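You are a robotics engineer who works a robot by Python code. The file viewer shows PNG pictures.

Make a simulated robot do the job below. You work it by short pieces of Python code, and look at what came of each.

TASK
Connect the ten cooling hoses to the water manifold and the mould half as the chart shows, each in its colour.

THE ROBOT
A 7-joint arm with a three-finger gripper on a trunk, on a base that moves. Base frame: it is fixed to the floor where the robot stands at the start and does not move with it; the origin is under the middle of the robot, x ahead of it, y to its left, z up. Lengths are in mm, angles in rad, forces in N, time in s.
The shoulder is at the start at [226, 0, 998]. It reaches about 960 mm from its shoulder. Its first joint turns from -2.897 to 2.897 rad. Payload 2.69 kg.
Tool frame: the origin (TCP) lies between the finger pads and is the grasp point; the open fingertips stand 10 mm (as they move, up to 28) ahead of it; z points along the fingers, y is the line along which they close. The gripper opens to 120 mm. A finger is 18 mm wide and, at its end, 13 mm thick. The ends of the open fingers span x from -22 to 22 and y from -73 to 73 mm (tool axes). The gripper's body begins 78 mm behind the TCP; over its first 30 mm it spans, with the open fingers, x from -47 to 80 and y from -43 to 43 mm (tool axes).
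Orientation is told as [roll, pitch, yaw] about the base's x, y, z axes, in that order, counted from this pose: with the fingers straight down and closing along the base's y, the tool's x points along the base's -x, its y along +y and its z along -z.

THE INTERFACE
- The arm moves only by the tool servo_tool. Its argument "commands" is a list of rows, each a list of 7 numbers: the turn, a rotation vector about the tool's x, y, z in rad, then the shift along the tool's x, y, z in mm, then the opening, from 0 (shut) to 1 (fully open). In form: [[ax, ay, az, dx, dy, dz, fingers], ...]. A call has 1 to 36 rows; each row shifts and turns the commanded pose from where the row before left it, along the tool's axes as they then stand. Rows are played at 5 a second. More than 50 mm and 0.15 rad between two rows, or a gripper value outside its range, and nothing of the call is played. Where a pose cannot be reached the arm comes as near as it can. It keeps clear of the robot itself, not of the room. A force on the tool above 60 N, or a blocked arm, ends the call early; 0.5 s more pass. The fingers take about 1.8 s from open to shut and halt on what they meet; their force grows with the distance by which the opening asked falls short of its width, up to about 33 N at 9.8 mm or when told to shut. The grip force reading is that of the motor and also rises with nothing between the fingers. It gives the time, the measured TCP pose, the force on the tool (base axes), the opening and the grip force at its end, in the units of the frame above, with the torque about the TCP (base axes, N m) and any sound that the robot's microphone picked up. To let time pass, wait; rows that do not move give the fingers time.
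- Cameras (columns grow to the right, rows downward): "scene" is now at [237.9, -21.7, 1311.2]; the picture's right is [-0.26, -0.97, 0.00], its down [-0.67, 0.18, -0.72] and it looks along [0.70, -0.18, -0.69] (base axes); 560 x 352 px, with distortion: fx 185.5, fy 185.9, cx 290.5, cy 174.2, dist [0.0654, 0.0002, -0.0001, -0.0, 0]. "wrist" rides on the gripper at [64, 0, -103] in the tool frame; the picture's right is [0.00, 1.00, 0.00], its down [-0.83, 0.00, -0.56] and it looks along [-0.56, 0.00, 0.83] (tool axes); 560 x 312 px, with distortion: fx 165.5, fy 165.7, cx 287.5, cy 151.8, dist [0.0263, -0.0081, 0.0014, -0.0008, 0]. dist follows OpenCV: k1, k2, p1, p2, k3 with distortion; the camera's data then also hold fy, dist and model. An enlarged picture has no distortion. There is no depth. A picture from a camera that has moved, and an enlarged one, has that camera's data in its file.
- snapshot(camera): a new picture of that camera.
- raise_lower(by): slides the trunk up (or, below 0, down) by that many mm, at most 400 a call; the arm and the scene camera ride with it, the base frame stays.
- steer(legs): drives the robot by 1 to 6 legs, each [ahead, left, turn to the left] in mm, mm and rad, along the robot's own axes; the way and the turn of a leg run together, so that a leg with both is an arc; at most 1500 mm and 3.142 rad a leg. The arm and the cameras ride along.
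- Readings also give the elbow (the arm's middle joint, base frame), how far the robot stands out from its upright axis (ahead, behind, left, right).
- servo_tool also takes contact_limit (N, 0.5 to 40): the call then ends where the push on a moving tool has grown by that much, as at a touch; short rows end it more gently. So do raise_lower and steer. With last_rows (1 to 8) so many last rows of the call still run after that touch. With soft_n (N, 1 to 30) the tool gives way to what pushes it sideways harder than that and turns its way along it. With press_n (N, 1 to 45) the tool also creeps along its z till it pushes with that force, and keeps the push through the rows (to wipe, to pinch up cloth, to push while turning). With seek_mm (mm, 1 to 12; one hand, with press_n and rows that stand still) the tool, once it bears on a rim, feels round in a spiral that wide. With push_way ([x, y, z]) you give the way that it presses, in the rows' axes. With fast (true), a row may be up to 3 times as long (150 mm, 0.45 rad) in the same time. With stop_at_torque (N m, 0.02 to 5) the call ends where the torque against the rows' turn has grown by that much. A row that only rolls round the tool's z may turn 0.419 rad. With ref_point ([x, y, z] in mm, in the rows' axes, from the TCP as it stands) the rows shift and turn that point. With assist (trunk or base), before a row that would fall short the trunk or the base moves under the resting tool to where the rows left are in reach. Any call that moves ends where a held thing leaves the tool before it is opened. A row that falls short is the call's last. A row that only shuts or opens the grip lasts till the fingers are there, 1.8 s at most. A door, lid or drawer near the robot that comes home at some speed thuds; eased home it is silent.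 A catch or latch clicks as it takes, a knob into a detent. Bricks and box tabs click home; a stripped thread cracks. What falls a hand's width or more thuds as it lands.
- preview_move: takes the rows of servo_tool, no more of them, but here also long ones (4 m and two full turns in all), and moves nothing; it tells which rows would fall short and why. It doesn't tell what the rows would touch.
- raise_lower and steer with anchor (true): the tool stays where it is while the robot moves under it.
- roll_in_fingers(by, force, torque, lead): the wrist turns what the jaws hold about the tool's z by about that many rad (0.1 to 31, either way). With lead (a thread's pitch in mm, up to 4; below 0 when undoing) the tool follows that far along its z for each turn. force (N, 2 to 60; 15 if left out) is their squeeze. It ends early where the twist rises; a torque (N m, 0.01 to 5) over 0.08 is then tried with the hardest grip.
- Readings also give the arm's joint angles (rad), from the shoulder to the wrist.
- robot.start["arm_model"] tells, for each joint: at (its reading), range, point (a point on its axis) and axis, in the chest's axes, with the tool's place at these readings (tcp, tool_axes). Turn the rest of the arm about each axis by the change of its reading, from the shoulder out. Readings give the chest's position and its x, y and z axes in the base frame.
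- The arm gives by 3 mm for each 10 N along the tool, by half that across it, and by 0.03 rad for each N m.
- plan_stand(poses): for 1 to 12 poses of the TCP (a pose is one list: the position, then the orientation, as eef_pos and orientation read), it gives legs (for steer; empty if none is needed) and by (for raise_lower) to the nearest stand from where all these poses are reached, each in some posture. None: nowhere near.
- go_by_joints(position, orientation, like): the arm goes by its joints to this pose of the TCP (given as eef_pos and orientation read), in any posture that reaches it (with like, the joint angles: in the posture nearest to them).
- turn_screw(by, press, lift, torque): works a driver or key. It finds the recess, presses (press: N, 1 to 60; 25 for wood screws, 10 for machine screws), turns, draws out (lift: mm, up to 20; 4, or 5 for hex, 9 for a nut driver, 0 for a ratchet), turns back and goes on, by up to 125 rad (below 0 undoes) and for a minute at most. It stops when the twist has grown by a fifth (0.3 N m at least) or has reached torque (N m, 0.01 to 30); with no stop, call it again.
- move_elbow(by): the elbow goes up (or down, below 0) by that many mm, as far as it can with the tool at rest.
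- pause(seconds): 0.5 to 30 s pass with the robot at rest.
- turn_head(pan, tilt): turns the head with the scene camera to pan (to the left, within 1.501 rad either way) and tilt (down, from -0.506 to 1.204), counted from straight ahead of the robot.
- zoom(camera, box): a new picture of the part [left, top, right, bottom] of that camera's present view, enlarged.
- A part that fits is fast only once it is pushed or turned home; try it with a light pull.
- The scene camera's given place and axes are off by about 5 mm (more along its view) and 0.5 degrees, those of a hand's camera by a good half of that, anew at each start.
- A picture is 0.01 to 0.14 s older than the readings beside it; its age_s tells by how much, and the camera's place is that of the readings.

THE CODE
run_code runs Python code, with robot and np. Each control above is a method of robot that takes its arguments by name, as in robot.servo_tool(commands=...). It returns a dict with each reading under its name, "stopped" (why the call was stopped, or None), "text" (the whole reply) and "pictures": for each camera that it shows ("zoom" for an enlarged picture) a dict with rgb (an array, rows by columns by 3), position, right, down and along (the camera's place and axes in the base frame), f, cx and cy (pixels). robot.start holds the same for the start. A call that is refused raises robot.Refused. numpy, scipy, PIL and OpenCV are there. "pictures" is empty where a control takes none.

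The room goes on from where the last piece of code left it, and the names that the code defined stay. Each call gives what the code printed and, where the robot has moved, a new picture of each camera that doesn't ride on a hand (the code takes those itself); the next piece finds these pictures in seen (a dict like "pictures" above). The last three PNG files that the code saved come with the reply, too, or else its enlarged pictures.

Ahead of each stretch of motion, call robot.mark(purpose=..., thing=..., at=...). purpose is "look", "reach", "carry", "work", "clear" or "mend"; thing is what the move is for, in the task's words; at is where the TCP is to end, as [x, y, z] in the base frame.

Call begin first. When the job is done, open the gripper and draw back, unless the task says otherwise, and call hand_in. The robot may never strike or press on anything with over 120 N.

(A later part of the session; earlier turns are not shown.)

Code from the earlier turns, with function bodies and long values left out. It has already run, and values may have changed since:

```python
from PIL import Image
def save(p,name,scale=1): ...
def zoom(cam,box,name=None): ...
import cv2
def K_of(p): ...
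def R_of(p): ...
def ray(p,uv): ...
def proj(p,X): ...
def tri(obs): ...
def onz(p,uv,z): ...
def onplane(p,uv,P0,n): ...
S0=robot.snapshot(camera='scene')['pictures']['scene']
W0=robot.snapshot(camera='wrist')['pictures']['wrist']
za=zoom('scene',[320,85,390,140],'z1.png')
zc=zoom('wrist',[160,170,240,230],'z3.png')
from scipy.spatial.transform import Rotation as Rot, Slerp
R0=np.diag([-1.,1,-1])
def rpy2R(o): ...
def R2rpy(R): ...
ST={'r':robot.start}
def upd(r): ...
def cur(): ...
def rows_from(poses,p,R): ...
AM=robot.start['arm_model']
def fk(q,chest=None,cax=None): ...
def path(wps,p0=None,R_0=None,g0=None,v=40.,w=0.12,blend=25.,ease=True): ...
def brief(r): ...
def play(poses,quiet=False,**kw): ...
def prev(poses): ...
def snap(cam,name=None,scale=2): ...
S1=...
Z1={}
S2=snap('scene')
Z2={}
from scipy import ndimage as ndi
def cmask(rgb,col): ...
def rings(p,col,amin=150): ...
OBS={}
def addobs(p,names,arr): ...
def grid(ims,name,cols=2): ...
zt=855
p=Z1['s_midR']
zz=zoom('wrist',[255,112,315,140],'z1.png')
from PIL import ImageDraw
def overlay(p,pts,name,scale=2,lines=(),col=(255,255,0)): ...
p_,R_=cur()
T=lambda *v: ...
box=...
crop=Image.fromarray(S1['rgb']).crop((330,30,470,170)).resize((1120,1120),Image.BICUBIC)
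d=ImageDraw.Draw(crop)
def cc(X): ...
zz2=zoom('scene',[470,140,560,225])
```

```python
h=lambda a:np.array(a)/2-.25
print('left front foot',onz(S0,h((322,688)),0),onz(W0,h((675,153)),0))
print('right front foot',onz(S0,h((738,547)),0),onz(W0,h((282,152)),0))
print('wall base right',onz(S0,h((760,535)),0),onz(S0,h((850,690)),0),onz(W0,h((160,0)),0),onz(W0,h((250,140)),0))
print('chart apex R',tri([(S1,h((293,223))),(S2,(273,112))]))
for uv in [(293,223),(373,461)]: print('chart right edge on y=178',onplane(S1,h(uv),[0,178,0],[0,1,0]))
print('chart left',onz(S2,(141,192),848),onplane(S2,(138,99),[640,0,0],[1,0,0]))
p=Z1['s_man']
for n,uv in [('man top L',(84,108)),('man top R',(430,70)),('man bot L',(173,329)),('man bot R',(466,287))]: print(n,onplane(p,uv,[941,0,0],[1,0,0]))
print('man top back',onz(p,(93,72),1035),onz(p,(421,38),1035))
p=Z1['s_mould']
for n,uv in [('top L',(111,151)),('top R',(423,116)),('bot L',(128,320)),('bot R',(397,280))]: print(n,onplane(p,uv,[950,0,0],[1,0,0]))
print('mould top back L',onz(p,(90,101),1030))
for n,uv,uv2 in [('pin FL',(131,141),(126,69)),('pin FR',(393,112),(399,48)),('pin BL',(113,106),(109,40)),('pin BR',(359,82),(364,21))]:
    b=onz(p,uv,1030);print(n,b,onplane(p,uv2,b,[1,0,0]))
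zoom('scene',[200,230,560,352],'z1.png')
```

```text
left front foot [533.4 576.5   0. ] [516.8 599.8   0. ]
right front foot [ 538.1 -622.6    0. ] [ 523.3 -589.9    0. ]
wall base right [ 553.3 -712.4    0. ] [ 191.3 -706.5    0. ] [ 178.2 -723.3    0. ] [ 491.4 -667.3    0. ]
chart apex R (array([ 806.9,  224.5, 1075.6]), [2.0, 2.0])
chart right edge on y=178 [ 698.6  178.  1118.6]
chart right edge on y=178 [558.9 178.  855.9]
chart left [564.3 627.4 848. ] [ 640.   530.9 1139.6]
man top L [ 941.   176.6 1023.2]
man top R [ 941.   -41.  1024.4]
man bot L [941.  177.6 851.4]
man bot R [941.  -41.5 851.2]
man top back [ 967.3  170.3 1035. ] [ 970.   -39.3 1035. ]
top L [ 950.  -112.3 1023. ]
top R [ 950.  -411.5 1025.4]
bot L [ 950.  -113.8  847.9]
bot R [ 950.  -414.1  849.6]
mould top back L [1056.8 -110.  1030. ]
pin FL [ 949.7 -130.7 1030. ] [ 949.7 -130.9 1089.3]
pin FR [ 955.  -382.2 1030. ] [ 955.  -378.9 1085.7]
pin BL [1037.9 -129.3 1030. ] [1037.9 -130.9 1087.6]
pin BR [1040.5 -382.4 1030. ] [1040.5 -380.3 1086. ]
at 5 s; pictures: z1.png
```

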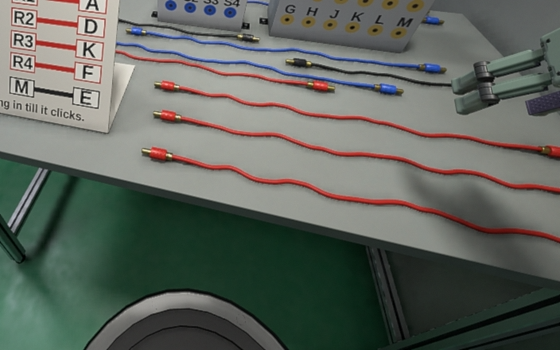

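```python
from scipy.optimize import least_squares
LIM=np.array(AM['range'])
def chest():
    r=ST['r'];return np.array(r['chest position'],float),np.array(r['chest axes'],float)
def ik(p,R,q0,ch=None,cax=None,ez=None):
    if ch is None: ch,cax=chest()
    q0=np.clip(np.array(q0,float),LIM[:,0]+1e-3,LIM[:,1]-1e-3)
    def f(q):
        pp,RR,pts,_=fk(q,ch,cax)
        e=[*(pp-p),*(200*Rot.from_matrix(RR.T@R).as_rotvec()),*(0.3*(q-q0))]
        if ez is not None: e.append(0.05*(pts[3][2]-ez))
        return e
    s=least_squares(f,q0,bounds=(LIM[:,0],LIM[:,1]));pp,RR,pts,_=fk(s.x,ch,cax)
    return s.x,np.linalg.norm(s.fun[:6]),pts
def toolR(head,th,roll=0.):
    "head: azimuth of the nipple; th: forward tilt; roll about the coupling axis"
    return Rot.from_euler('z',head).as_matrix()@Rot.from_euler('x',roll).as_matrix()@Rot.from_euler('y',-th).as_matrix()@R0
TH=np.radians(14)
qf=[1.0,1.65,-1.2,1.0,1.8,-1.8,0.5]
ch=np.array([276,0,1032.])
np.set_printoptions(precision=2)
for n,p,hd in [('blue1R pre',[899,-440,950],-90),('blue1R',[899,-440,880],-90),('L',[925,-340,927],0),('M',[925,-390,927],0),('F',[925,-390,997],0),('S1',[915,142,927],0),('R1',[915,142,997],0),('blue1L',[872,205,880],90),('black2R',[850,-547,880],-90),('red1R',[548,-583,880],-90),('red1L',[548,70,880],90),('black1L',[920,330,880],90)]:
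    q,e,pts=ik(np.array(p,float),toolR(np.radians(hd),TH),qf,ch,np.eye(3),ez=1080)
    print(n,q,round(e,1),'elbow',pts[3].round(),'wrist',pts[5].round())
```

```text
blue1R pre [ 1.13  1.68 -1.31  1.01  1.27 -1.82  1.39] 0.0 elbow [ 559. -308. 1080.] wrist [ 899. -383. 1178.]
blue1R [ 1.18  1.7  -1.56  1.09  1.44 -1.62  1.47] 0.0 elbow [ 545. -316. 1080.] wrist [ 899. -383. 1108.]
L [ 1.27  1.69 -1.39  1.33  1.62 -1.53  0.07] 0.0 elbow [ 514. -331. 1080.] wrist [ 868. -340. 1155.]
M [ 1.26  1.69 -1.39  1.17  1.63 -1.53 -0.07] 0.0 elbow [ 520. -328. 1080.] wrist [ 868. -390. 1155.]
F [ 1.17  1.66 -1.13  1.06  1.46 -1.76 -0.11] 0.0 elbow [ 545. -316. 1080.] wrist [ 868. -390. 1225.]
S1 [ 0.59  1.68 -1.35  1.74  1.49 -1.67  1.15] 0.0 elbow [ 692. -170. 1080.] wrist [ 858.  142. 1155.]
R1 [ 0.52  1.67 -1.16  1.66  1.47 -1.87  1.1 ] 0.0 elbow [ 702. -150. 1080.] wrist [ 858.  142. 1225.]
blue1L [ 0.58  1.7  -1.48  1.72  1.81 -1.41 -0.42] 0.0 elbow [ 694. -166. 1080.] wrist [ 872.  148. 1108.]
black2R [ 1.22  1.71 -1.6   0.84  1.47 -1.55  1.18] 0.0 elbow [ 530. -324. 1080.] wrist [ 850. -490. 1108.]
red1R [ 2.05  1.7  -1.5   1.57  1.48 -1.53  1.1 ] 0.0 elbow [ 244. -333. 1080.] wrist [ 548. -526. 1108.]
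red1L [ 1.2   1.68 -1.27  2.57  2.12 -1.48 -0.2 ] 57.1 elbow [ 537. -320. 1081.] wrist [ 633.   26. 1118.]
black1L [ 0.2   1.7  -1.53  1.31  1.79 -1.42 -0.45] 0.0 elbow [ 733.  -35. 1080.] wrist [ 920.  273. 1108.]
at 5 s; pictures: none, as the robot has not moved
```

```python
tp=np.array([725,-440,950.]);tR=toolR(np.radians(-90),TH)
q,e,pts=ik(tp,tR,[1.2,1.7,-1.3,1.1,1.3,-1.8,1.4],ez=1050);print(q,e,pts[3])
robot.mark(purpose='reach',thing='blue hose, right coupling',at=[875,-440,985])
try:
    r=upd(robot.go_by_joints(position=list(map(float,tp)),orientation=list(map(float,R2rpy(tR))),like=list(map(float,q))));brief(r)
except robot.Refused as ex: print('refused',ex)
```

```text
[ 1.17  1.68 -1.21  1.07  1.24 -1.91  1.38] 0.00015117413278390587 [ 393.84 -315.32 1050.05]
time_s=11.7 | eef_pos=[725.3, -439.5, 951.9] | orientation=[-0.002, -0.249, -1.57] | wrist_force=[0.7, 0.6, 0.6] | torque=[0.0, -0.01, -0.01] | gripper_width=66.0 | grasp_force=0.1 | joint angles=[1.201, 1.763, -1.351, 1.075, 1.384, -1.824, 1.41] | elbow=[386.0, -317.6, 1077.4]
at 12 s; pictures: scene
```

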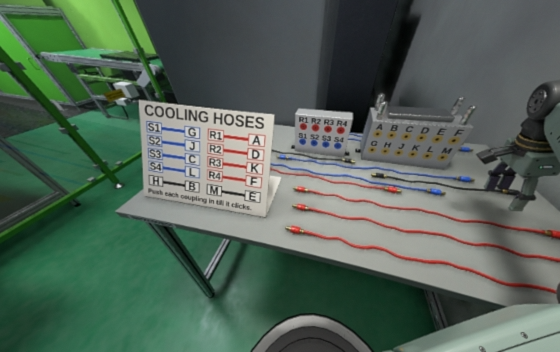

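```python
W2=snap('wrist','w.png')
PORT={}
for i,n in enumerate(['S1','S2','S3','S4']): PORT[n]=np.array([941,142.5-50*i,905.])
for i,n in enumerate(['R1','R2','R3','R4']): PORT[n]=np.array([941,142.5-50*i,975.])
for i,n in enumerate('GHJKLM'): PORT[n]=np.array([950,-139-50*i,901.])
for i,n in enumerate('ABCDEF'): PORT[n]=np.array([950,-139-50*i,971.])
PCOL={n:('blue' if n[0]=='S' else 'red' if n[0]=='R' else 'yellow') for n in PORT}
SZ={'scene':(560,352),'wrist':(560,312)}
def zoom_at(cam,full,pts,pad=4,minw=60):
    uv=proj(full,pts).reshape(-1,2);W,H=SZ[cam]
    lo=uv.min(0)-pad;hi=uv.max(0)+pad;c=(lo+hi)/2;s=np.maximum(hi-lo,[minw,minw*H/W])
    b=[max(0,c[0]-s[0]/2),max(0,c[1]-s[1]/2),min(W,c[0]+s[0]/2),min(H,c[1]+s[1]/2)]
    if b[2]-b[0]<8 or b[3]-b[1]<8: return None
    z=zoom(cam,[int(round(x)) for x in b]);z['cam']=cam;return z
def rectify(p,O,U,V,half,res):
    nu=int(2*half[0]/res)+1;nv=int(2*half[1]/res)+1
    a=(np.arange(nu)-(nu-1)/2)*res;b=(np.arange(nv)-(nv-1)/2)*res
    X=np.array(O)+a[None,:,None]*np.array(U)+b[:,None,None]*np.array(V)
    Xc=(X.reshape(-1,3)-p['position'])@R_of(p)
    xn=Xc[:,0]/Xc[:,2];yn=Xc[:,1]/Xc[:,2];d=p.get('dist',None)
    if d is not None:
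        r2=xn*xn+yn*yn;k=1+d[0]*r2+d[1]*r2*r2+d[4]*r2**3
        xn,yn=xn*k+2*d[2]*xn*yn+d[3]*(r2+2*xn*xn),yn*k+d[2]*(r2+2*yn*yn)+2*d[3]*xn*yn
    u=(xn*p['f']+p['cx']).reshape(nv,nu).astype(np.float32);v=(yn*p.get('fy',p['f'])+p['cy']).reshape(nv,nu).astype(np.float32)
    u[(Xc[:,2]<=0).reshape(nv,nu)]=-100
    return cv2.remap(p['rgb'],u,v,cv2.INTER_CUBIC),X
def fit_ring(p,n,P=None,fix=lambda p:p,half=25,minfrac=0.55):
    "centre of a port's coloured ring; returns pixel, radius, share of rim seen"
    P=PORT[n] if P is None else P;res=0.2;pc=fix(p)
    im,X=rectify(pc,P,[0,-1,0],[0,0,-1],(half,half),res)
    m=ndi.binary_opening(cmask(cv2.GaussianBlur(im,(0,0),1.0),PCOL[n]),iterations=2)
    if m.sum()<2000: return None
    e=m&~ndi.binary_erosion(m,border_value=1);yy,xx=np.nonzero(e);E=np.c_[xx,yy].astype(float)
    if len(E)<50: return None
    c0=(im.shape[0]-1)/2;r0=RING/res
    acc=np.zeros(m.shape,np.float32);acc[yy,xx]=1
    k=np.zeros((int(2*r0+13),)*2,np.float32);cv2.circle(k,(k.shape[0]//2,)*2,int(r0),1,7)
    sc=cv2.filter2D(acc,-1,k,borderType=cv2.BORDER_CONSTANT);cy,cx=np.unravel_index(sc.argmax(),sc.shape);x=np.array([cx,cy,r0],float)
    for tol in(7,4,3):
        d=np.hypot(*(E-x[:2]).T)-x[2];I=E[abs(d)<tol]
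        if len(I)<40: return None
        x=least_squares(lambda x:np.hypot(*(I-x[:2]).T)-x[2],x,loss='soft_l1').x
    ang=np.arctan2(*(I-x[:2]).T);frac=len(np.unique((ang/(2*np.pi)*36).round()%36))/36
    if frac<minfrac or abs(x[2]*res-RING)>1.2: return None
    Xw=P+np.array([0,-(x[0]-c0)*res,-(x[1]-c0)*res])
    return proj(pc,Xw),x[2]*res,frac,Xw
RING=16.
CAL=[]  # (cam, picture without rgb, name, uv)
def lite(p): return {k:v for k,v in p.items() if k!='rgb'}
def see_ports(cam,full,names,fix=lambda p:p,store=True,verbose=True,minfrac=0.6):
    out={}
    for n in names:
        fc=fix(full);P=PORT[n]
        if (P-fc['position'])@fc['along']<30: continue
        uv=proj(fc,P)
        if not(3<uv[0]<SZ[cam][0]-3 and 3<uv[1]<SZ[cam][1]-3): continue
        z=zoom_at(cam,fc,[P+[0,a,b] for a in(-25,25) for b in(-25,25)])
        if z is None: continue
        f=fit_ring(z,n,fix=fix,minfrac=minfrac)
        if f is None: continue
        out[n]=f
        if store: CAL.append((cam,lite(z),n,f[0],f[2]))
        if verbose: print(cam,n,'d',(f[3]-P)[1:].round(2),'r',round(f[1],2),'seen',round(f[2],2))
    return out
for k,cam in [('s_man','scene'),('s_mould','scene'),('w_man','wrist'),('w_mould','wrist')]:
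    for n in PORT:
        f=fit_ring(Z1[k],n,minfrac=0.8)
        if f: CAL.append((cam,lite(Z1[k]),n,f[0],f[2]));print(k,n,(f[3]-PORT[n])[1:],round(f[1],2),f[2])
see_ports('wrist',W2,PORT);Sx=snap('scene');see_ports('scene',Sx,PORT,verbose=False);print(len(CAL))
```

```text
s_man S1 [-0.03 -0.04] 14.86 1.0
s_man S2 [0.08 0.29] 14.84 1.0
s_man S3 [0.23 0.67] 14.82 1.0
s_man R1 [ 0.21 -0.25] 14.8 1.0
s_mould G [-3.59  0.88] 14.83 1.0
s_mould A [-3.43  1.43] 14.88 1.0
s_mould B [-1.8   1.76] 14.82 1.0
w_man S1 [ 1.14 -0.24] 15.05 1.0
w_man S2 [ 0.74 -0.52] 15.06 1.0
w_man S3 [ 0.31 -0.78] 15.05 1.0
w_man S4 [-0.15 -1.05] 15.06 0.8055555555555556
w_man R1 [0.7  0.54] 15.01 1.0
w_man R2 [0.28 0.25] 15.01 1.0
w_man R3 [-0.12 -0.01] 15.03 1.0
w_mould J [ 0.27 -2.45] 15.27 1.0
w_mould K [ 0.94 -2.7 ] 15.21 1.0
w_mould L [ 1.61 -2.94] 15.23 1.0
w_mould M [ 2.28 -3.24] 15.25 1.0
w_mould B [-0.81 -0.05] 15.31 1.0
w_mould C [-0.1  -0.29] 15.27 1.0
w_mould D [ 0.56 -0.57] 15.28 1.0
w_mould E [ 1.23 -0.82] 15.28 1.0
w_mould F [ 1.92 -1.1 ] 15.27 1.0
43
at 12 s; pictures: w.png
```

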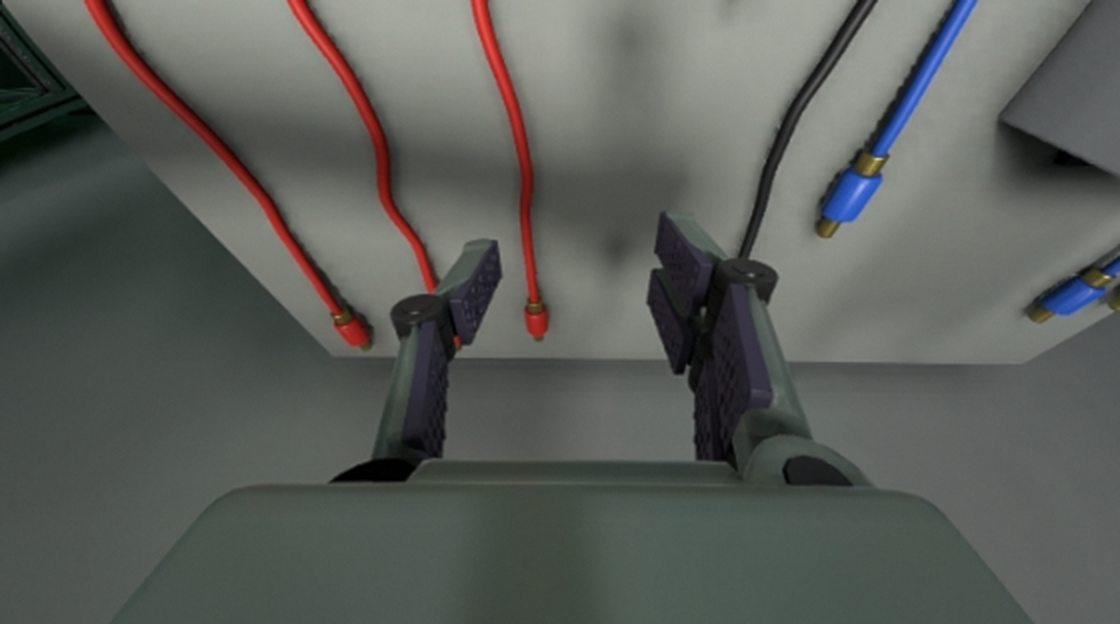

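```python
RING=15.
from scipy.optimize import minimize
DIM=dict(ln=16.,rn=4.4,ls=27.,rs=9.6,lf=10.,rf=5.7)
def cframe(a):
    a=np.array(a,float);a/=np.linalg.norm(a);u=np.cross([0,0,1.],a)
    if np.linalg.norm(u)<1e-3:u=np.array([1.,0,0])
    u/=np.linalg.norm(u);return a,u,np.cross(a,u)
ANG=np.linspace(0,2*np.pi,28,endpoint=False);CS=np.c_[np.cos(ANG),np.sin(ANG)]
def pin(p,X,Rc=None):
    Xc=(X-p['position'])@(R_of(p) if Rc is None else Rc);return Xc[:,:2]/Xc[:,2:]*p['f']+[p['cx'],p['cy']]
def cpolys(p,F,a,D=None,Rc=None):
    D=D or DIM;a,u,v=cframe(a);c=CS@np.array([u,v])
    def hull(prof): 
        X=np.concatenate([F+a*t+r*c for t,r in prof]);return cv2.convexHull(pin(p,X,Rc).astype(np.float32))[:,0]
    N=hull([(0,D['rn']),(D['ln']-1,D['rn']),(D['ln'],D['rn']-1)])
    S=hull([(0,D['rs']-.5),(-.5,D['rs']),(-D['ls']+1.5,D['rs']),(-D['ls'],D['rs']-1.5)])
    Fe=hull([(-D['ls'],D['rf']),(-D['ls']-D['lf'],D['rf'])])
    H=hull([(-D['ls']-D['lf'],3.5),(-D['ls']-D['lf']-6,3.5)])
    t=(p['position']-F)@a
    parts=[(N,2,0,D['ln']),(S,1,-D['ls'],0),(Fe,2,-D['ls']-D['lf'],-D['ls']),(H,1,-D['ls']-D['lf']-6,-D['ls']-D['lf'])]
    parts.sort(key=lambda q:-max(q[2]-t,t-q[3]))
    return [(q[0],q[1]) for q in parts]
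def soft(rgb,col):
    a=cv2.GaussianBlur(rgb,(0,0),0.7).astype(np.float32)+6;r,g,b=a[...,0],a[...,1],a[...,2];sg=lambda x:1/(1+np.exp(-np.clip(x,-30,30)))
    br=sg((np.log(np.minimum(r,g)/b)-0.27)/0.05)*sg((0.5-np.log(r/g))/0.06)
    if col=='red': s=sg((np.log(r/np.maximum(g,b))-0.5)/0.08)
    elif col=='blue': s=sg((np.log(b/r)-0.5)/0.08)*sg((np.log(b/g)-0.25)/0.05)*sg((np.log(g/r)-0.12)/0.04)
    else:
        l=a.mean(2);s=sg((BLK-l)/4)*(1-br)*sg((0.22-abs(np.log(b/g)))/0.04)
    return s,br
BLK=52
def ccost(p,maps,F,a,D=None,Rc=None,ws=1.):
    s,b,(x0,y0)=maps;ms=np.zeros(s.shape,np.uint8);mb=ms.copy()
    for poly,lab in cpolys(p,F,a,D,Rc):
        q=np.round(((poly-[x0,y0])*2+.5)*16).astype(np.int32)
        cv2.fillConvexPoly(ms,q,255 if lab==1 else 0,cv2.LINE_8,4);cv2.fillConvexPoly(mb,q,255 if lab==2 else 0,cv2.LINE_8,4)
    return (ws*float((ms*(1-2*s)).sum())+1.5*float((mb*(1-2*b)).sum()))/255
def cmaps(p,col,F,a,marg=14):
    a=np.array(a,float);uv=pin(p,np.array([F+a*16,F-a*43]));dep=(F-p['position'])@p['along'];m=(10+marg)*p['f']/dep*1.3
    H,W=p['rgb'].shape[:2];x0,y0=np.clip(uv.min(0)-m,0,[W-8,H-8]).astype(int);x1,y1=np.clip(uv.max(0)+m,[x0+8,y0+8],[W,H]).astype(int)
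    s,b=soft(p['rgb'][y0:y1,x0:x1],col);up=lambda m:cv2.resize(m,None,fx=2,fy=2,interpolation=cv2.INTER_LINEAR)
    return up(s),up(b),(x0,y0)
def axv(hd,el=0.): return np.array([np.cos(hd)*np.cos(el),np.sin(hd)*np.cos(el),np.sin(el)])
def cfit(views,col,F,hd,el=0.,free='xyh',search=10,ws=None):
    F=np.array(F,float);ws=ws if ws is not None else(0.5 if col=='black' else 1.)
    M=[(p,cmaps(p,col,F,axv(hd,el),marg=search+5),R_of(p),(((F-p['position'])@p['along'])/p['f']/2)**2) for p in views]
    idx=['xyzhe'.index(c) for c in free];x0=np.array([*F,hd*25,el*25])
    def f(d):
        x=x0.copy();x[idx]+=d;return sum(w*ccost(p,m,x[:3],axv(x[3]/25,x[4]/25),None,Rc,ws) for p,m,Rc,w in M)
    n=len(idx);best=np.zeros(n)
    if search>3:
        g=np.arange(-search,search+1,4.);c=[np.r_[i,j,np.zeros(n-2)] for i in g for j in g];best=min(c,key=f)
    for st in(3.,1.,0.4):
        s=minimize(f,best,method='Nelder-Mead',options=dict(initial_simplex=np.vstack([best,best+st*np.eye(n)]),xatol=0.03,fatol=0.05,maxfev=250));best=s.x
    x=x0.copy();x[idx]+=best;return x[:3],x[3]/25,x[4]/25,s.fun/len(views)
def cdraw(p,F,a,crop=True,size=(560,312)):
    im=p['rgb'];P=cpolys(p,np.array(F,float),a);al=np.concatenate([q for q,_ in P]);c=(al.min(0)+al.max(0))/2;ex=al.max(0)-al.min(0)
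    s=min(size[0]/(ex[0]*1.7),size[1]/(ex[1]*1.5),5) if crop else 1
    if not crop:c=np.array(size)/2
    A=np.array([[s,0,size[0]/2-s*c[0]],[0,s,size[1]/2-s*c[1]]]);o=cv2.warpAffine(im,A,size,flags=cv2.INTER_CUBIC)
    for q,lab in P: cv2.polylines(o,[np.round((q@A[:,:2].T+A[:,2])*16).astype(np.int32)],True,(0,255,0),1,cv2.LINE_AA,4)
    return o
def czoom(cam,full,F,a,marg=25,minw=70):
    F=np.array(F,float)-10*np.array(a);return zoom_at(cam,full,[F+[i,j,0] for i in(-25-marg,25+marg) for j in(-25-marg,25+marg)],minw=minw)
ZA=856.
ims=[];D2R=np.pi/180
CP={'blue1R':('blue',[899,-467,ZA],-90),'red3R':('red',[712,-591,ZA],-90),'red1R':('red',[547,-610,ZA],-90),'blue3R':('blue',[1110,-550,ZA],-90)}
ZW2={}
for n,(col,F,hd) in CP.items():
    z=czoom('wrist',W2,F,axv(hd*D2R));ZW2[n]=z
    F2,h2,e2,c=cfit([z],col,F,hd*D2R,search=16);print(n,F2,round(h2/D2R,1),round(c));ims.append(cdraw(z,F2,axv(h2)))
grid(ims,'z1.png')
```

```text
blue1R [ 884.39 -467.95  856.  ] -88.9 -1073
red3R [ 692.32 -582.24  856.  ] -89.9 -635
red1R [ 532.12 -596.78  856.  ] -90.4 -896
blue3R [1103.89 -550.88  856.  ] -90.0 -1555
at 12 s; pictures: z1.png
```

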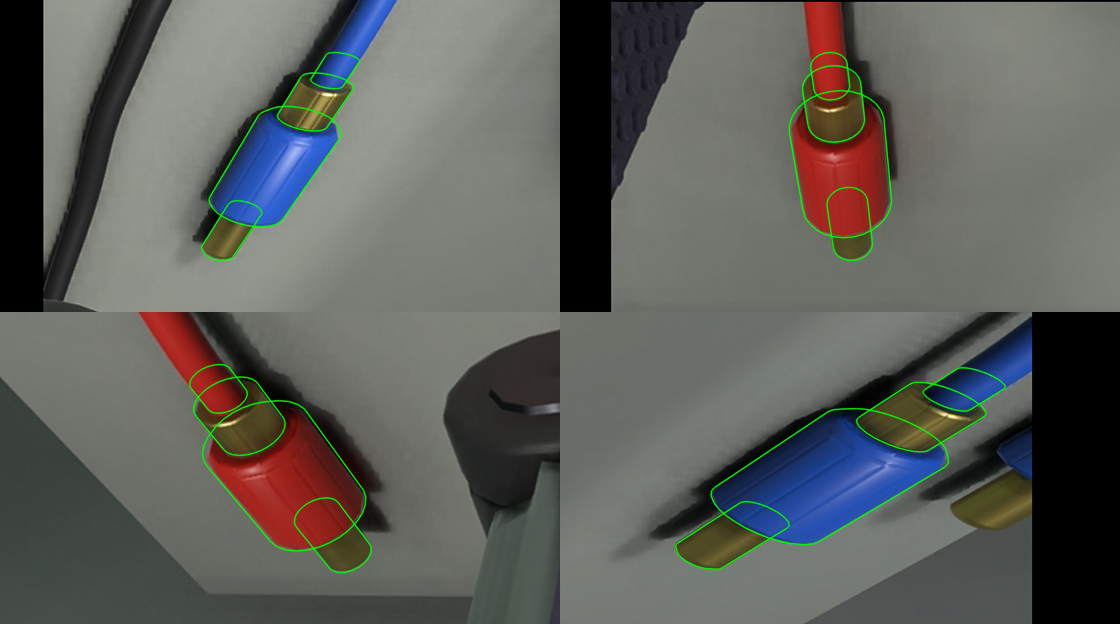

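```python
CP={'blue1R':('blue',[888,-467,ZA],-90),'blue1L':('blue',[873,233,ZA],90),'blue2R':('blue',[795,-352,ZA],-90),'blue2L':('blue',[823,358,ZA],90),
'red1R':('red',[537,-600,ZA],-90),'red2R':('red',[622,-605,ZA],-90),'red3R':('red',[698,-586,ZA],-90),'red4R':('red',[774,-221,ZA],-90),
'red1L':('red',[543,92,ZA],90),'red2L':('red',[620,92,ZA],90),'red3L':('red',[699,110,ZA],90),'blue3R':('blue',[1108,-551,ZA],-90),
'black2L':('black',[846,-161,ZA],90),'black2R':('black',[848,-574,ZA],-90),'black1R':('black',[915,-72,ZA],-90),'black1L':('black',[922,357,ZA],90)}
VW=[('scene',Z1['s_red'],['red1L','red2L','red3L']),('scene',Z1['s_redR'],['red1R','red2R','red3R']),('scene',Z1['s_midR'],['blue1R','blue2R','red4R']),('scene',Z1['s_midL'],['blue1L','red3L']),
('scene',za,['blue3R','blue1R']),('scene',Z2['mid'],['blue1L','red3L','red4R']),('wrist',zc,['red2L','red3L']),('wrist',Z1['w_a'],['blue1L','blue2L']),('wrist',Z1['w_b'],['red2R','red3R']),('wrist',Z1['w_d'],['red3L']),('wrist',zz,['blue2R'])]+[('wrist',z,[n]) for n,z in ZW2.items()]
CC=[];ims=[]
for cam,z,ns in VW:
    for n in ns:
        col,F,hd=CP[n]
        F2,h2,e2,c=cfit([z],col,F,hd*D2R,search=16);M=F2-12*axv(h2)
        print(cam,n,F2,round(h2/D2R,1),round(c));CC.append((cam,lite(z),n,proj(z,M)));ims.append(cdraw(z,F2,axv(h2),size=(224,140)))
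grid(ims,'z1.png',5)
```

```text
scene red1L [537.56  93.53 856.  ] 90.2 -765
scene red2L [621.81  94.11 856.  ] 90.0 -749
scene red3L [699.97 111.47 856.  ] 90.2 -745
scene red1R [ 544.28 -601.6   856.  ] -89.5 -749
scene red2R [ 629.07 -601.22  856.  ] -89.1 -738
scene red3R [ 706.93 -583.97  856.  ] -89.3 -752
scene blue1R [ 899.25 -466.17  856.  ] -88.0 -559
scene blue2R [ 802.44 -352.13  856.  ] -91.6 -605
scene red4R [ 777.01 -219.25  856.  ] -91.5 -753
scene blue1L [873.61 228.13 856.  ] 91.3 -673
scene red3L [700.08 111.53 856.  ] 90.0 -739
scene blue3R [1118.27 -547.21  856.  ] -87.9 -599
scene blue1R [ 899.05 -466.51  856.  ] -87.4 -618
scene blue1L [878.28 232.38 856.  ] 90.9 -394
scene red3L [703.  114.8 856. ] 90.0 -551
scene red4R [ 779.8 -216.7  856. ] -91.4 -824
wrist red2L [611.56  95.69 856.  ] 90.4 -896
wrist red3L [689.84 111.76 856.  ] 90.0 -899
wrist blue1L [873.23 235.07 856.  ] 90.6 -752
wrist blue2L [822.97 352.37 856.  ] 87.4 -658
wrist red2R [ 615.05 -597.85  856.  ] -89.6 -1038
wrist red3R [ 692.08 -580.84  856.  ] -89.9 -927
wrist red3L [696.09 117.13 856.  ] 89.6 -978
wrist blue2R [ 790.18 -352.6   856.  ] -92.8 -725
wrist blue1R [ 884.38 -468.03  856.  ] -88.9 -1073
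wrist red3R [ 692.15 -582.32  856.  ] -90.2 -619
wrist red1R [ 532.14 -596.97  856.  ] -90.3 -853
wrist blue3R [1103.83 -550.88  856.  ] -90.1 -1563
at 12 s; pictures: z1.png
```

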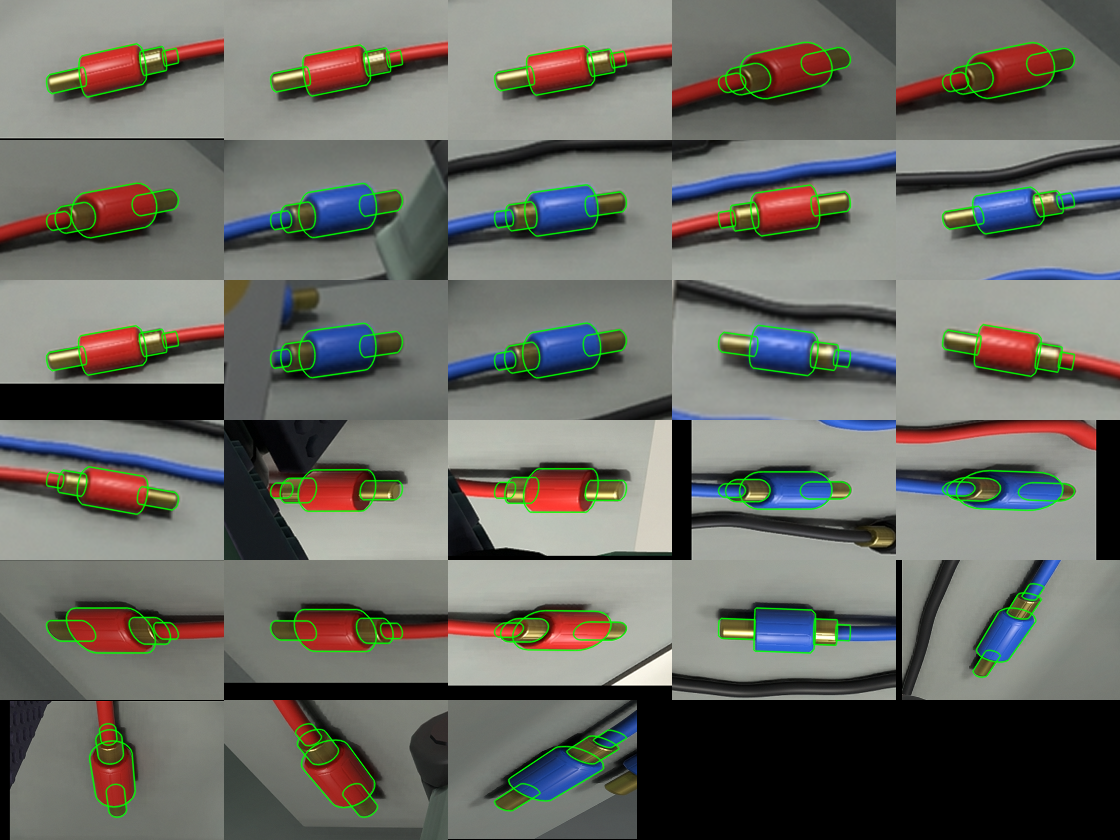

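```python
EXT={'scene':np.zeros(6),'wrist':np.zeros(6)}
def fixe(p,e):
    q=dict(p);R=R_of(p);q['position']=np.array(p['position'],float)+R@e[:3];R2=R@Rot.from_rotvec(e[3:]).as_matrix()
    q['right'],q['down'],q['along']=R2.T;return q
def fixc(cam): return lambda p:fixe(p,EXT[cam])
FW,FS=fixc('wrist'),fixc('scene')
def portpos(n,g):
    # g: man x,y,z,yaw ; mould x,y,z,yaw ; dy, dz
    if n[0] in 'SR': i=int(n[1])-1-1.5;up=n[0]=='R';b=g[:4]
    else: up=n in 'ABCDEF';i=('ABCDEF' if up else 'GHJKLM').index(n)-2.5;b=g[4:8]
    return np.array([b[0]+i*g[8]*np.sin(b[3]),b[1]-i*g[8]*np.cos(b[3]),b[2]+up*g[9]])
GP=np.array([941,67,905,0,950,-264,903,0,50,70.])
def BA(verbose=True,sig_pose=(0.4,0.0012),extra=None):
    global GP,ZA
    names=sorted({c[2] for c in CC});C0={}
    for n in names:
        c=[c for c in CC if c[2]==n][-1];C0[n]=onz(fixe(c[1],EXT[c[0]]),c[3],ZA)[:2]
    key=lambda c:(c[0],)+tuple(np.round(c[1]['position'],1))+tuple(np.round(c[1]['along'],3))
    allo=[(c[0],c[1],c[2],c[3],c[4]) for c in CAL]+[(c[0],c[1],'c'+c[2],c[3],0.45) for c in CC]
    vs=sorted({key(c) for c in allo});vi={k:i for i,k in enumerate(vs)}
    n0=23+2*len(names);x0=np.r_[EXT['scene'],EXT['wrist'],GP,ZA,np.ravel([C0[n] for n in names]),np.zeros(6*len(vs))]
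    pos=np.array([c[1]['position'] for c in allo],float);Rc=np.array([R_of(c[1]) for c in allo]);isw=np.array([c[0]=='wrist' for c in allo]);iv=np.array([vi[key(c)] for c in allo])
    rv=np.array([[(c[3][0]-c[1]['cx'])/c[1]['f'],(c[3][1]-c[1]['cy'])/c[1]['f'],1] for c in allo]);rv/=np.linalg.norm(rv,axis=1)[:,None];wt=np.array([c[4] for c in allo])
    def res(x,raw=False):
        pts={n:portpos(n,x[12:22]) for n in PORT}
        for i,n in enumerate(names): pts['c'+n]=np.r_[x[23+2*i:25+2*i],x[22]]
        X=np.array([pts[c[2]] for c in allo]);e=np.where(isw[:,None],x[6:12],x[:6])+x[n0:].reshape(-1,6)[iv]
        Xc=np.einsum('nji,nj->ni',Rc,X-pos)-e[:,:3];Xc=Rot.from_rotvec(-e[:,3:]).apply(Xc);d=np.linalg.norm(Xc,axis=1)[:,None]
        r=np.cross(Xc,rv)
        if raw: return r
        r=r/(0.08+0.0004*d)*wt[:,None]
        pv=x[n0:].reshape(-1,6)/np.array([sig_pose[0]]*3+[sig_pose[1]]*3)
        return np.r_[r.ravel(),x[:3]/5,x[3:6]/0.01,x[6:9]/3,x[9:12]/0.006,pv.ravel(),(x[20]-50)/1,(x[21]-70)/1,x[15]/0.02,x[19]/0.02,(extra(x) if extra else [])]
    s=least_squares(res,x0,loss='soft_l1',x_scale='jac');x=s.x
    EXT['scene'],EXT['wrist']=x[:6].copy(),x[6:12].copy();GP=x[12:22].copy();ZA=x[22]
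    for n in PORT: PORT[n]=portpos(n,GP)
    sd=np.sqrt(np.diag(np.linalg.pinv(s.jac.T@s.jac)))
    if verbose:
        k=np.array([1,1,1,1e3,1e3,1e3]);print('scene',x[:6]*k,'+-',sd[:6]*k);print('wrist',x[6:12]*k,'+-',sd[6:12]*k)
        k=np.array([1,1,1,1e3,1,1,1,1e3,1,1]);print('grid',GP*k,'+-',sd[12:22]*k,'ZA',round(ZA,2),round(sd[22],2))
        r=np.linalg.norm(res(x,True),axis=1);print('res ports',r[:len(CAL)].mean().round(2),r[:len(CAL)].max().round(2),'coupl',r[len(CAL):].mean().round(2),r[len(CAL):].max().round(2),'pose rms',(x[n0:].reshape(-1,6).std(0)*[1,1,1,1e3,1e3,1e3]))
    return {n:np.r_[x[23+2*i:25+2*i],ZA] for i,n in enumerate(names)}
CM=BA();print(CM)
```

```text
scene [-5.34  3.82 -3.84 -4.77  9.54  3.91] +- [1.7  3.08 2.31 2.55 2.34 1.89]
wrist [ 1.28 -1.09 -1.62 -1.71 -2.28 -7.51] +- [1.35 2.47 1.75 3.3  2.82 1.63]
grid [ 935.44   66.52  902.18   18.78  939.29 -264.35  901.73   11.27   48.61   70.52] +- [2.26 1.78 3.35 5.72 1.93 1.61 3.25 4.23 0.19 0.29] ZA 856.74 3.08
res ports 0.6 2.14 coupl 0.33 1.2 pose rms [0.13 0.17 0.25 0.66 0.33 0.24]
{'blue1L': array([864.61, 213.72, 856.74]), 'blue1R': array([ 883.57, -453.08,  856.74]), 'blue2L': array([813.6 , 328.04, 856.74]), 'blue2R': array([ 790.04, -339.97,  856.74]), 'blue3R': array([1098.91, -533.35,  856.74]), 'red1L': array([530.86,  83.34, 856.74]), 'red1R': array([ 531.48, -586.13,  856.74]), 'red2L': array([613.78,  82.91, 856.74]), 'red2R': array([ 615.53, -586.93,  856.74]), 'red3L': array([691.72,  99.55, 856.74]), 'red3R': array([ 692.94, -569.55,  856.74]), 'red4R': array([ 766.1 , -206.47,  856.74])}
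at 12 s; pictures: none, as the robot has not moved
```

```python
def portpos(n,g):
    # g: man x,y,z,yaw ; mould x,y,z,yaw ; dy man, dz man, dy mould, dz mould
    if n[0] in 'SR': i=int(n[1])-1-1.5;up=n[0]=='R';b=g[:4];dy,dz=g[8:10]
    else: up=n in 'ABCDEF';i=('ABCDEF' if up else 'GHJKLM').index(n)-2.5;b=g[4:8];dy,dz=g[10:12]
    return np.array([b[0]+i*dy*np.sin(b[3]),b[1]-i*dy*np.cos(b[3]),b[2]+up*dz])
GP=np.r_[GP[:8],50,70,48,70.]
def BA(verbose=True,sig_pose=(0.4,0.0012),extra=None):
    global GP,ZA,VOFF
    names=sorted({c[2] for c in CC});C0={}
    for n in names:
        c=[c for c in CC if c[2]==n][-1];C0[n]=onz(fixe(c[1],EXT[c[0]]),c[3],ZA)[:2]
    key=lambda c:(c[0],)+tuple(np.round(c[1]['position'],1))+tuple(np.round(c[1]['along'],3))
    allo=[(c[0],c[1],c[2],c[3],c[4]) for c in CAL]+[(c[0],c[1],'c'+c[2],c[3],0.45) for c in CC]
    vs=sorted({key(c) for c in allo});vi={k:i for i,k in enumerate(vs)}
    n0=25+2*len(names);x0=np.r_[EXT['scene'],EXT['wrist'],GP,ZA,np.ravel([C0[n] for n in names]),np.zeros(6*len(vs))]
    pos=np.array([c[1]['position'] for c in allo],float);Rc=np.array([R_of(c[1]) for c in allo]);isw=np.array([c[0]=='wrist' for c in allo]);iv=np.array([vi[key(c)] for c in allo])
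    rv=np.array([[(c[3][0]-c[1]['cx'])/c[1]['f'],(c[3][1]-c[1]['cy'])/c[1]['f'],1] for c in allo]);rv/=np.linalg.norm(rv,axis=1)[:,None];wt=np.array([c[4] for c in allo])
    def res(x,raw=False):
        pts={n:portpos(n,x[12:24]) for n in PORT}
        for i,n in enumerate(names): pts['c'+n]=np.r_[x[25+2*i:27+2*i],x[24]]
        X=np.array([pts[c[2]] for c in allo]);e=np.where(isw[:,None],x[6:12],x[:6])+x[n0:].reshape(-1,6)[iv]
        Xc=np.einsum('nji,nj->ni',Rc,X-pos)-e[:,:3];Xc=Rot.from_rotvec(-e[:,3:]).apply(Xc);d=np.linalg.norm(Xc,axis=1)[:,None]
        r=np.cross(Xc,rv)
        if raw: return r
        r=r/(0.08+0.0003*d)*wt[:,None]
        pv=x[n0:].reshape(-1,6)/np.array([sig_pose[0]]*3+[sig_pose[1]]*3)
        return np.r_[r.ravel(),x[:3]/5,x[3:6]/0.01,x[6:9]/3,x[9:12]/0.006,pv.ravel(),(x[21]-x[23])/1,x[15]/0.02,x[19]/0.02,(extra(x) if extra else [])]
    s=least_squares(res,x0,loss='soft_l1',x_scale='jac');x=s.x
    EXT['scene'],EXT['wrist']=x[:6].copy(),x[6:12].copy();GP=x[12:24].copy();ZA=x[24]
    for n in PORT: PORT[n]=portpos(n,GP)
    sd=np.sqrt(np.diag(np.linalg.pinv(s.jac.T@s.jac)))
    if verbose:
        k=np.array([1,1,1,1e3,1e3,1e3]);print('scene',x[:6]*k,'+-',sd[:6]*k);print('wrist',x[6:12]*k,'+-',sd[6:12]*k)
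        k=np.array([1,1,1,1e3,1,1,1,1e3,1,1,1,1]);print('grid',GP*k,'\n  +-',sd[12:24]*k,'ZA',round(ZA,2),round(sd[24],2))
        r=np.linalg.norm(res(x,True),axis=1);print('res ports',r[:len(CAL)].mean().round(2),r[:len(CAL)].max().round(2),'coupl',r[len(CAL):].mean().round(2),r[len(CAL):].max().round(2),'pose rms',(x[n0:].reshape(-1,6).std(0)*[1,1,1,1e3,1e3,1e3]))
    return {n:np.r_[x[25+2*i:27+2*i],ZA] for i,n in enumerate(names)}
CM=BA();print(CM)
```

```text
scene [-0.24  3.52 -6.79 -3.66  3.98  6.58] +- [1.24 2.7  2.13 2.08 1.94 1.74]
wrist [ 1.7   0.11 -1.08 -0.79 -3.91 -5.43] +- [1.07 2.26 1.59 2.63 2.41 1.5 ]
grid [ 936.78   65.39  903.97    0.35  936.97 -264.8   904.      1.     50.05   70.21   48.08   70.27] 
  +- [1.92 1.64 2.99 3.78 1.68 1.46 2.95 3.44 0.17 0.27 0.16 0.27] ZA 856.63 2.84
res ports 0.06 0.19 coupl 0.12 0.38 pose rms [0.06 0.11 0.07 0.42 0.47 0.31]
{'blue1L': array([867.87, 214.53, 856.63]), 'blue1R': array([ 884.33, -454.96,  856.63]), 'blue2L': array([816.47, 328.04, 856.63]), 'blue2R': array([ 790.61, -341.07,  856.63]), 'blue3R': array([1100.45, -535.95,  856.63]), 'red1L': array([530.69,  82.52, 856.63]), 'red1R': array([ 530.66, -587.43,  856.63]), 'red2L': array([614.65,  82.42, 856.63]), 'red2R': array([ 615.13, -588.  ,  856.63]), 'red3L': array([693.17,  99.05, 856.63]), 'red3R': array([ 692.76, -570.93,  856.63]), 'red4R': array([ 766.91, -208.19,  856.63])}
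at 12 s; pictures: none, as the robot has not moved
```

```python
robot.mark(purpose='reach',thing='blue hose, right coupling',at=[875,-440,985])
r=upd(robot.raise_lower(by=33));brief(r)
r=upd(robot.steer(legs=[[150,0,0]]));brief(r);print(r['text'])
r=upd(robot.turn_head(pan=-0.2,tilt=0.72))
W3=snap('wrist','w.png');S3=snap('scene','s.png')
```

```text
time_s=12.8 | eef_pos=[724.3, -440.3, 983.1] | orientation=[-0.002, -0.249, -1.568] | wrist_force=[0.1, 0.2, 0.9] | torque=[0.0, 0.01, 0.0] | gripper_width=66.0 | grasp_force=0.0 | joint angles=[1.199, 1.765, -1.346, 1.073, 1.382, -1.829, 1.407] | elbow=[384.5, -316.0, 1107.6]
time_s=14.5 | eef_pos=[875.8, -441.0, 982.8] | orientation=[-0.002, -0.249, -1.568] | wrist_force=[0.9, 0.1, 0.0] | torque=[0.0, 0.02, 0.01] | gripper_width=66.0 | grasp_force=0.2 | joint angles=[1.199, 1.765, -1.346, 1.073, 1.382, -1.829, 1.407] | elbow=[536.4, -314.1, 1109.1]
time_s: 14.5
eef_pos: [875.8, -441.0, 982.8]
orientation: [-0.002, -0.249, -1.568]
wrist_force: [0.9, 0.1, 0.0]
torque: [0.0, 0.02, 0.01]
gripper_width: 66.0
grasp_force: 0.2
joint angles: [1.199, 1.765, -1.346, 1.073, 1.382, -1.829, 1.407]
elbow: [536.4, -314.1, 1109.1]
trunk travel left (down, up): [-607.0, 7.0]
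robot x, y, heading: [155.3, 1.2, 0.002]
stands out: [779.0, 306.0, 306.0, 468.0]
chest position: [277.9, -0.7, 1029.4]
chest axes: [[1.0, 0.0001, -0.0004], [-0.0001, 1.0, 0.0001], [0.0004, -0.0001, 1.0]]
head pan, tilt: [0.248, 0.7]
at 16 s; pictures: scene, w.png, s.png
```

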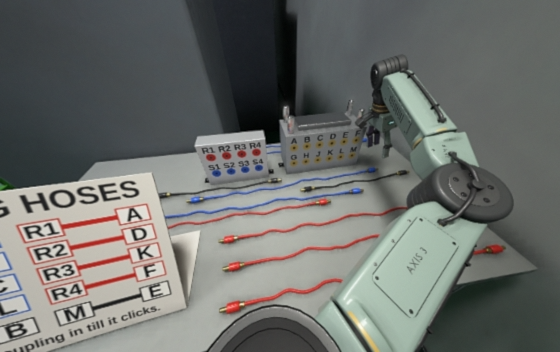

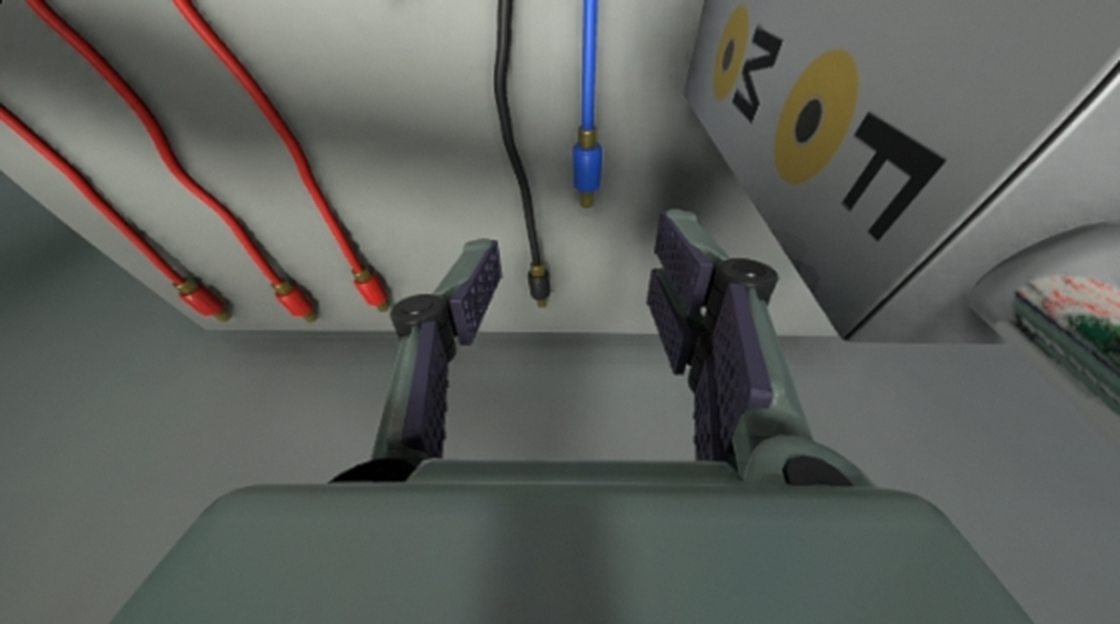

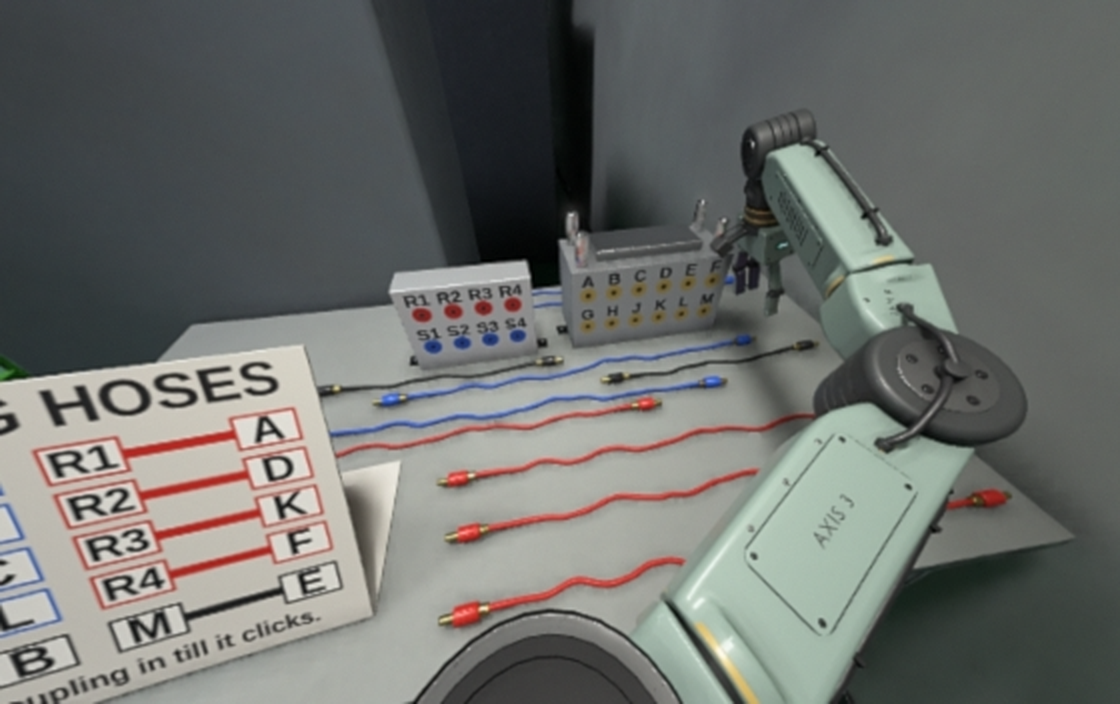

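```python
see_ports('wrist',W3,['F','M'],fix=FW);see_ports('scene',S3,[n for n in PORT if n!='F'],fix=FS,verbose=False)
def Fof(n): return CM[n]+12*axv(CP[n][2]*D2R)
ims=[]
for cam,full,ns in[('wrist',W3,['blue1R','red1R','red2R','red3R']),('scene',S3,['blue1R','blue1L','blue2R','red4R','red1L','red2L','red3L','red1R'])]:
    fx=fixc(cam)
    for n in ns:
        col,_,hd=CP[n];z=czoom(cam,fx(full),Fof(n),axv(hd*D2R),marg=15,minw=50);zf=fx(z)
        F2,h2,e2,c=cfit([zf],col,Fof(n),hd*D2R,search=4);print(cam,n,F2,(F2-Fof(n))[:2],round(h2/D2R,1),round(c))
        CC.append((cam,lite(z),n,proj(zf,F2-12*axv(h2))));ims.append(cdraw(zf,F2,axv(h2),size=(280,160)))
grid(ims,'z1.png',4);CM=BA();print(CM['blue1R'])
zt1=zoom('wrist',[215,100,275,180]);zt2=zoom('wrist',[310,95,390,195]);grid([zt1['rgb'],zt2['rgb']],'z2.png')
```

```text
wrist F d [-0.7   1.23] r 14.73 seen 1.0
wrist M d [-0.72  2.58] r 14.66 seen 1.0
wrist blue1R [ 884.36 -467.83  856.63] [ 0.03 -0.87] -88.7 -882
wrist red1R [ 528.92 -600.65  856.63] [-1.74 -1.22] -90.2 -1258
wrist red2R [ 613.59 -600.74  856.63] [-1.54 -0.73] -90.1 -1044
wrist red3R [ 691.9  -583.83  856.63] [-0.86 -0.9 ] -90.0 -896
scene blue1R [ 883.76 -466.29  856.63] [-0.57  0.67] -88.4 -746
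scene blue1L [866.42 226.85 856.63] [-1.46  0.33] 91.1 -799
scene blue2R [ 789.2  -352.44  856.63] [-1.4   0.64] -92.4 -741
scene red4R [ 765.11 -219.87  856.63] [-1.8   0.32] -91.9 -798
scene red1L [529.87  94.91 856.63] [-0.82  0.39] 89.8 -870
scene red2L [614.27  94.86 856.63] [-0.38  0.44] 89.9 -813
scene red3L [692.56 111.51 856.63] [-0.61  0.46] 90.0 -787
scene red1R [ 529.88 -599.22  856.63] [-0.78  0.21] -89.8 -891
scene [-0.37  3.04 -6.83 -3.52  4.87  6.98] +- [1.02 2.33 1.96 1.52 1.52 1.4 ]
wrist [ 1.17  0.51 -1.45 -0.6  -4.14 -4.98] +- [0.75 2.2  1.5  1.5  1.76 1.31]
grid [ 937.65   64.96  903.96   -0.38  937.69 -265.71  903.93    0.07   50.09   70.28   48.16   70.35] 
  +- [1.28 1.25 2.7  2.91 0.81 0.94 2.67 2.49 0.12 0.19 0.09 0.18] ZA 857.61 2.62
res ports 0.08 0.22 coupl 0.14 0.39 pose rms [0.08 0.17 0.12 0.59 0.33 0.27]
[ 883.61 -455.18  857.61]
at 16 s; pictures: z1.png, z2.png
```

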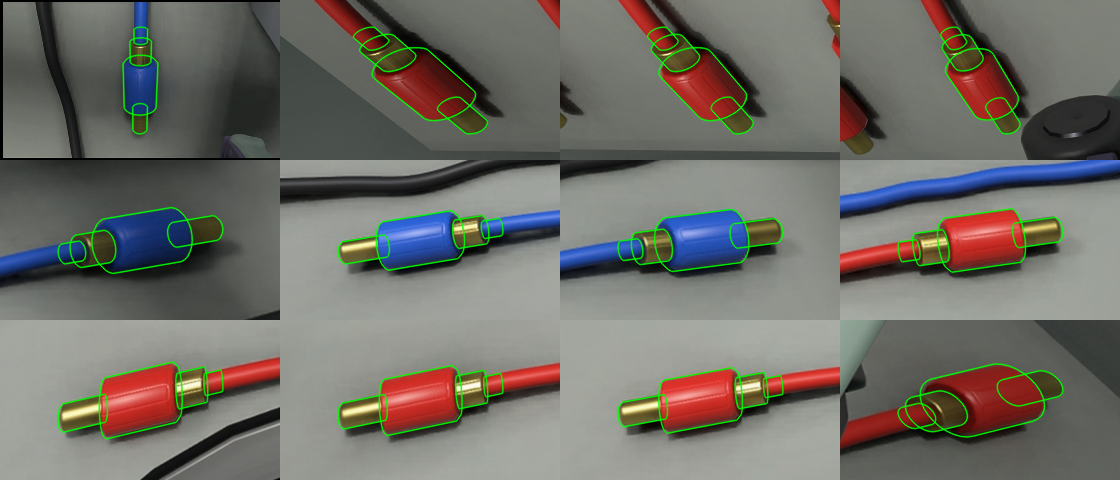

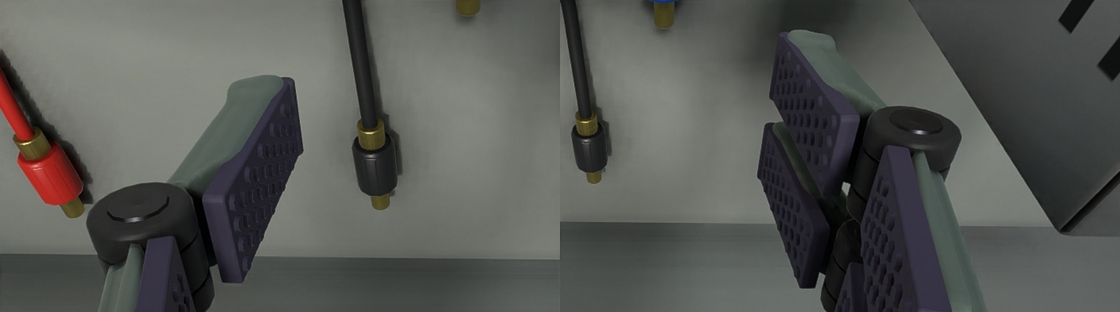

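```python
def intool(p,pose=None):
    p_,R_=pose or cur();q=dict(p);q['position']=R_.T@(np.array(p['position'])-p_)
    for k in('right','down','along'): q[k]=R_.T@np.array(p[k])
    return q
t1=intool(FW(zt1));t2=intool(FW(zt2));print(t1['position'],t1['along'],intool(zt1)['position'])
for n,t,uv,x in[('thumb near tip',t1,(294,79),9),('thumb far tip',t1,(303,152),-9),('thumb pad rear near',t1,(218,194),9),('thumb pad rear far',t1,(241,281),-9),('thumb outer',t1,(229,85),9),
 ('f1 near tip',t2,(220,33),22),('f1 far tip',t2,(210,97),4),('f2 near tip',t2,(205,124),-4),('f2 far',t2,(198,175),-22),('f1 outer',t2,(273,37),22)]:
    print(n,onplane(t,uv,[x,0,0],[1,0,0]),'  on y=33:',onplane(t,uv,[0,33*(1 if t is t2 else -1),0],[0,1,0]))
```

```text
[  64.05    0.81 -104.97] [-0.56 -0.    0.83] [  63.66   -0.36 -103.48]
thumb near tip [  9.   -31.74  23.95]   on y=33: [  6.87 -33.    28.93]
thumb far tip [ -9.   -32.01  24.32]   on y=33: [-11.2  -33.    28.22]
thumb pad rear near [  9.   -34.62 -20.94]   on y=33: [ 11.52 -33.   -24.78]
thumb pad rear far [ -9.   -34.21 -20.6 ]   on y=33: [ -6.47 -33.   -23.52]
thumb outer [  9.   -44.65  20.61]   on y=33: [ 23.11 -33.   -11.58]
f1 near tip [22.   34.12 23.3 ]   on y=33: [23.41 33.   18.99]
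f1 far tip [ 4.   34.3  24.34]   on y=33: [ 6.33 33.   19.32]
f2 near tip [-4.   33.91 23.83]   on y=33: [-2.13 33.   20.29]
f2 far [-22.    34.44  25.16]   on y=33: [-18.32  33.    19.59]
f1 outer [22.   46.59 20.5 ]   on y=33: [ 34.48  33.   -16.74]
at 16 s; pictures: none, as the robot has not moved
```

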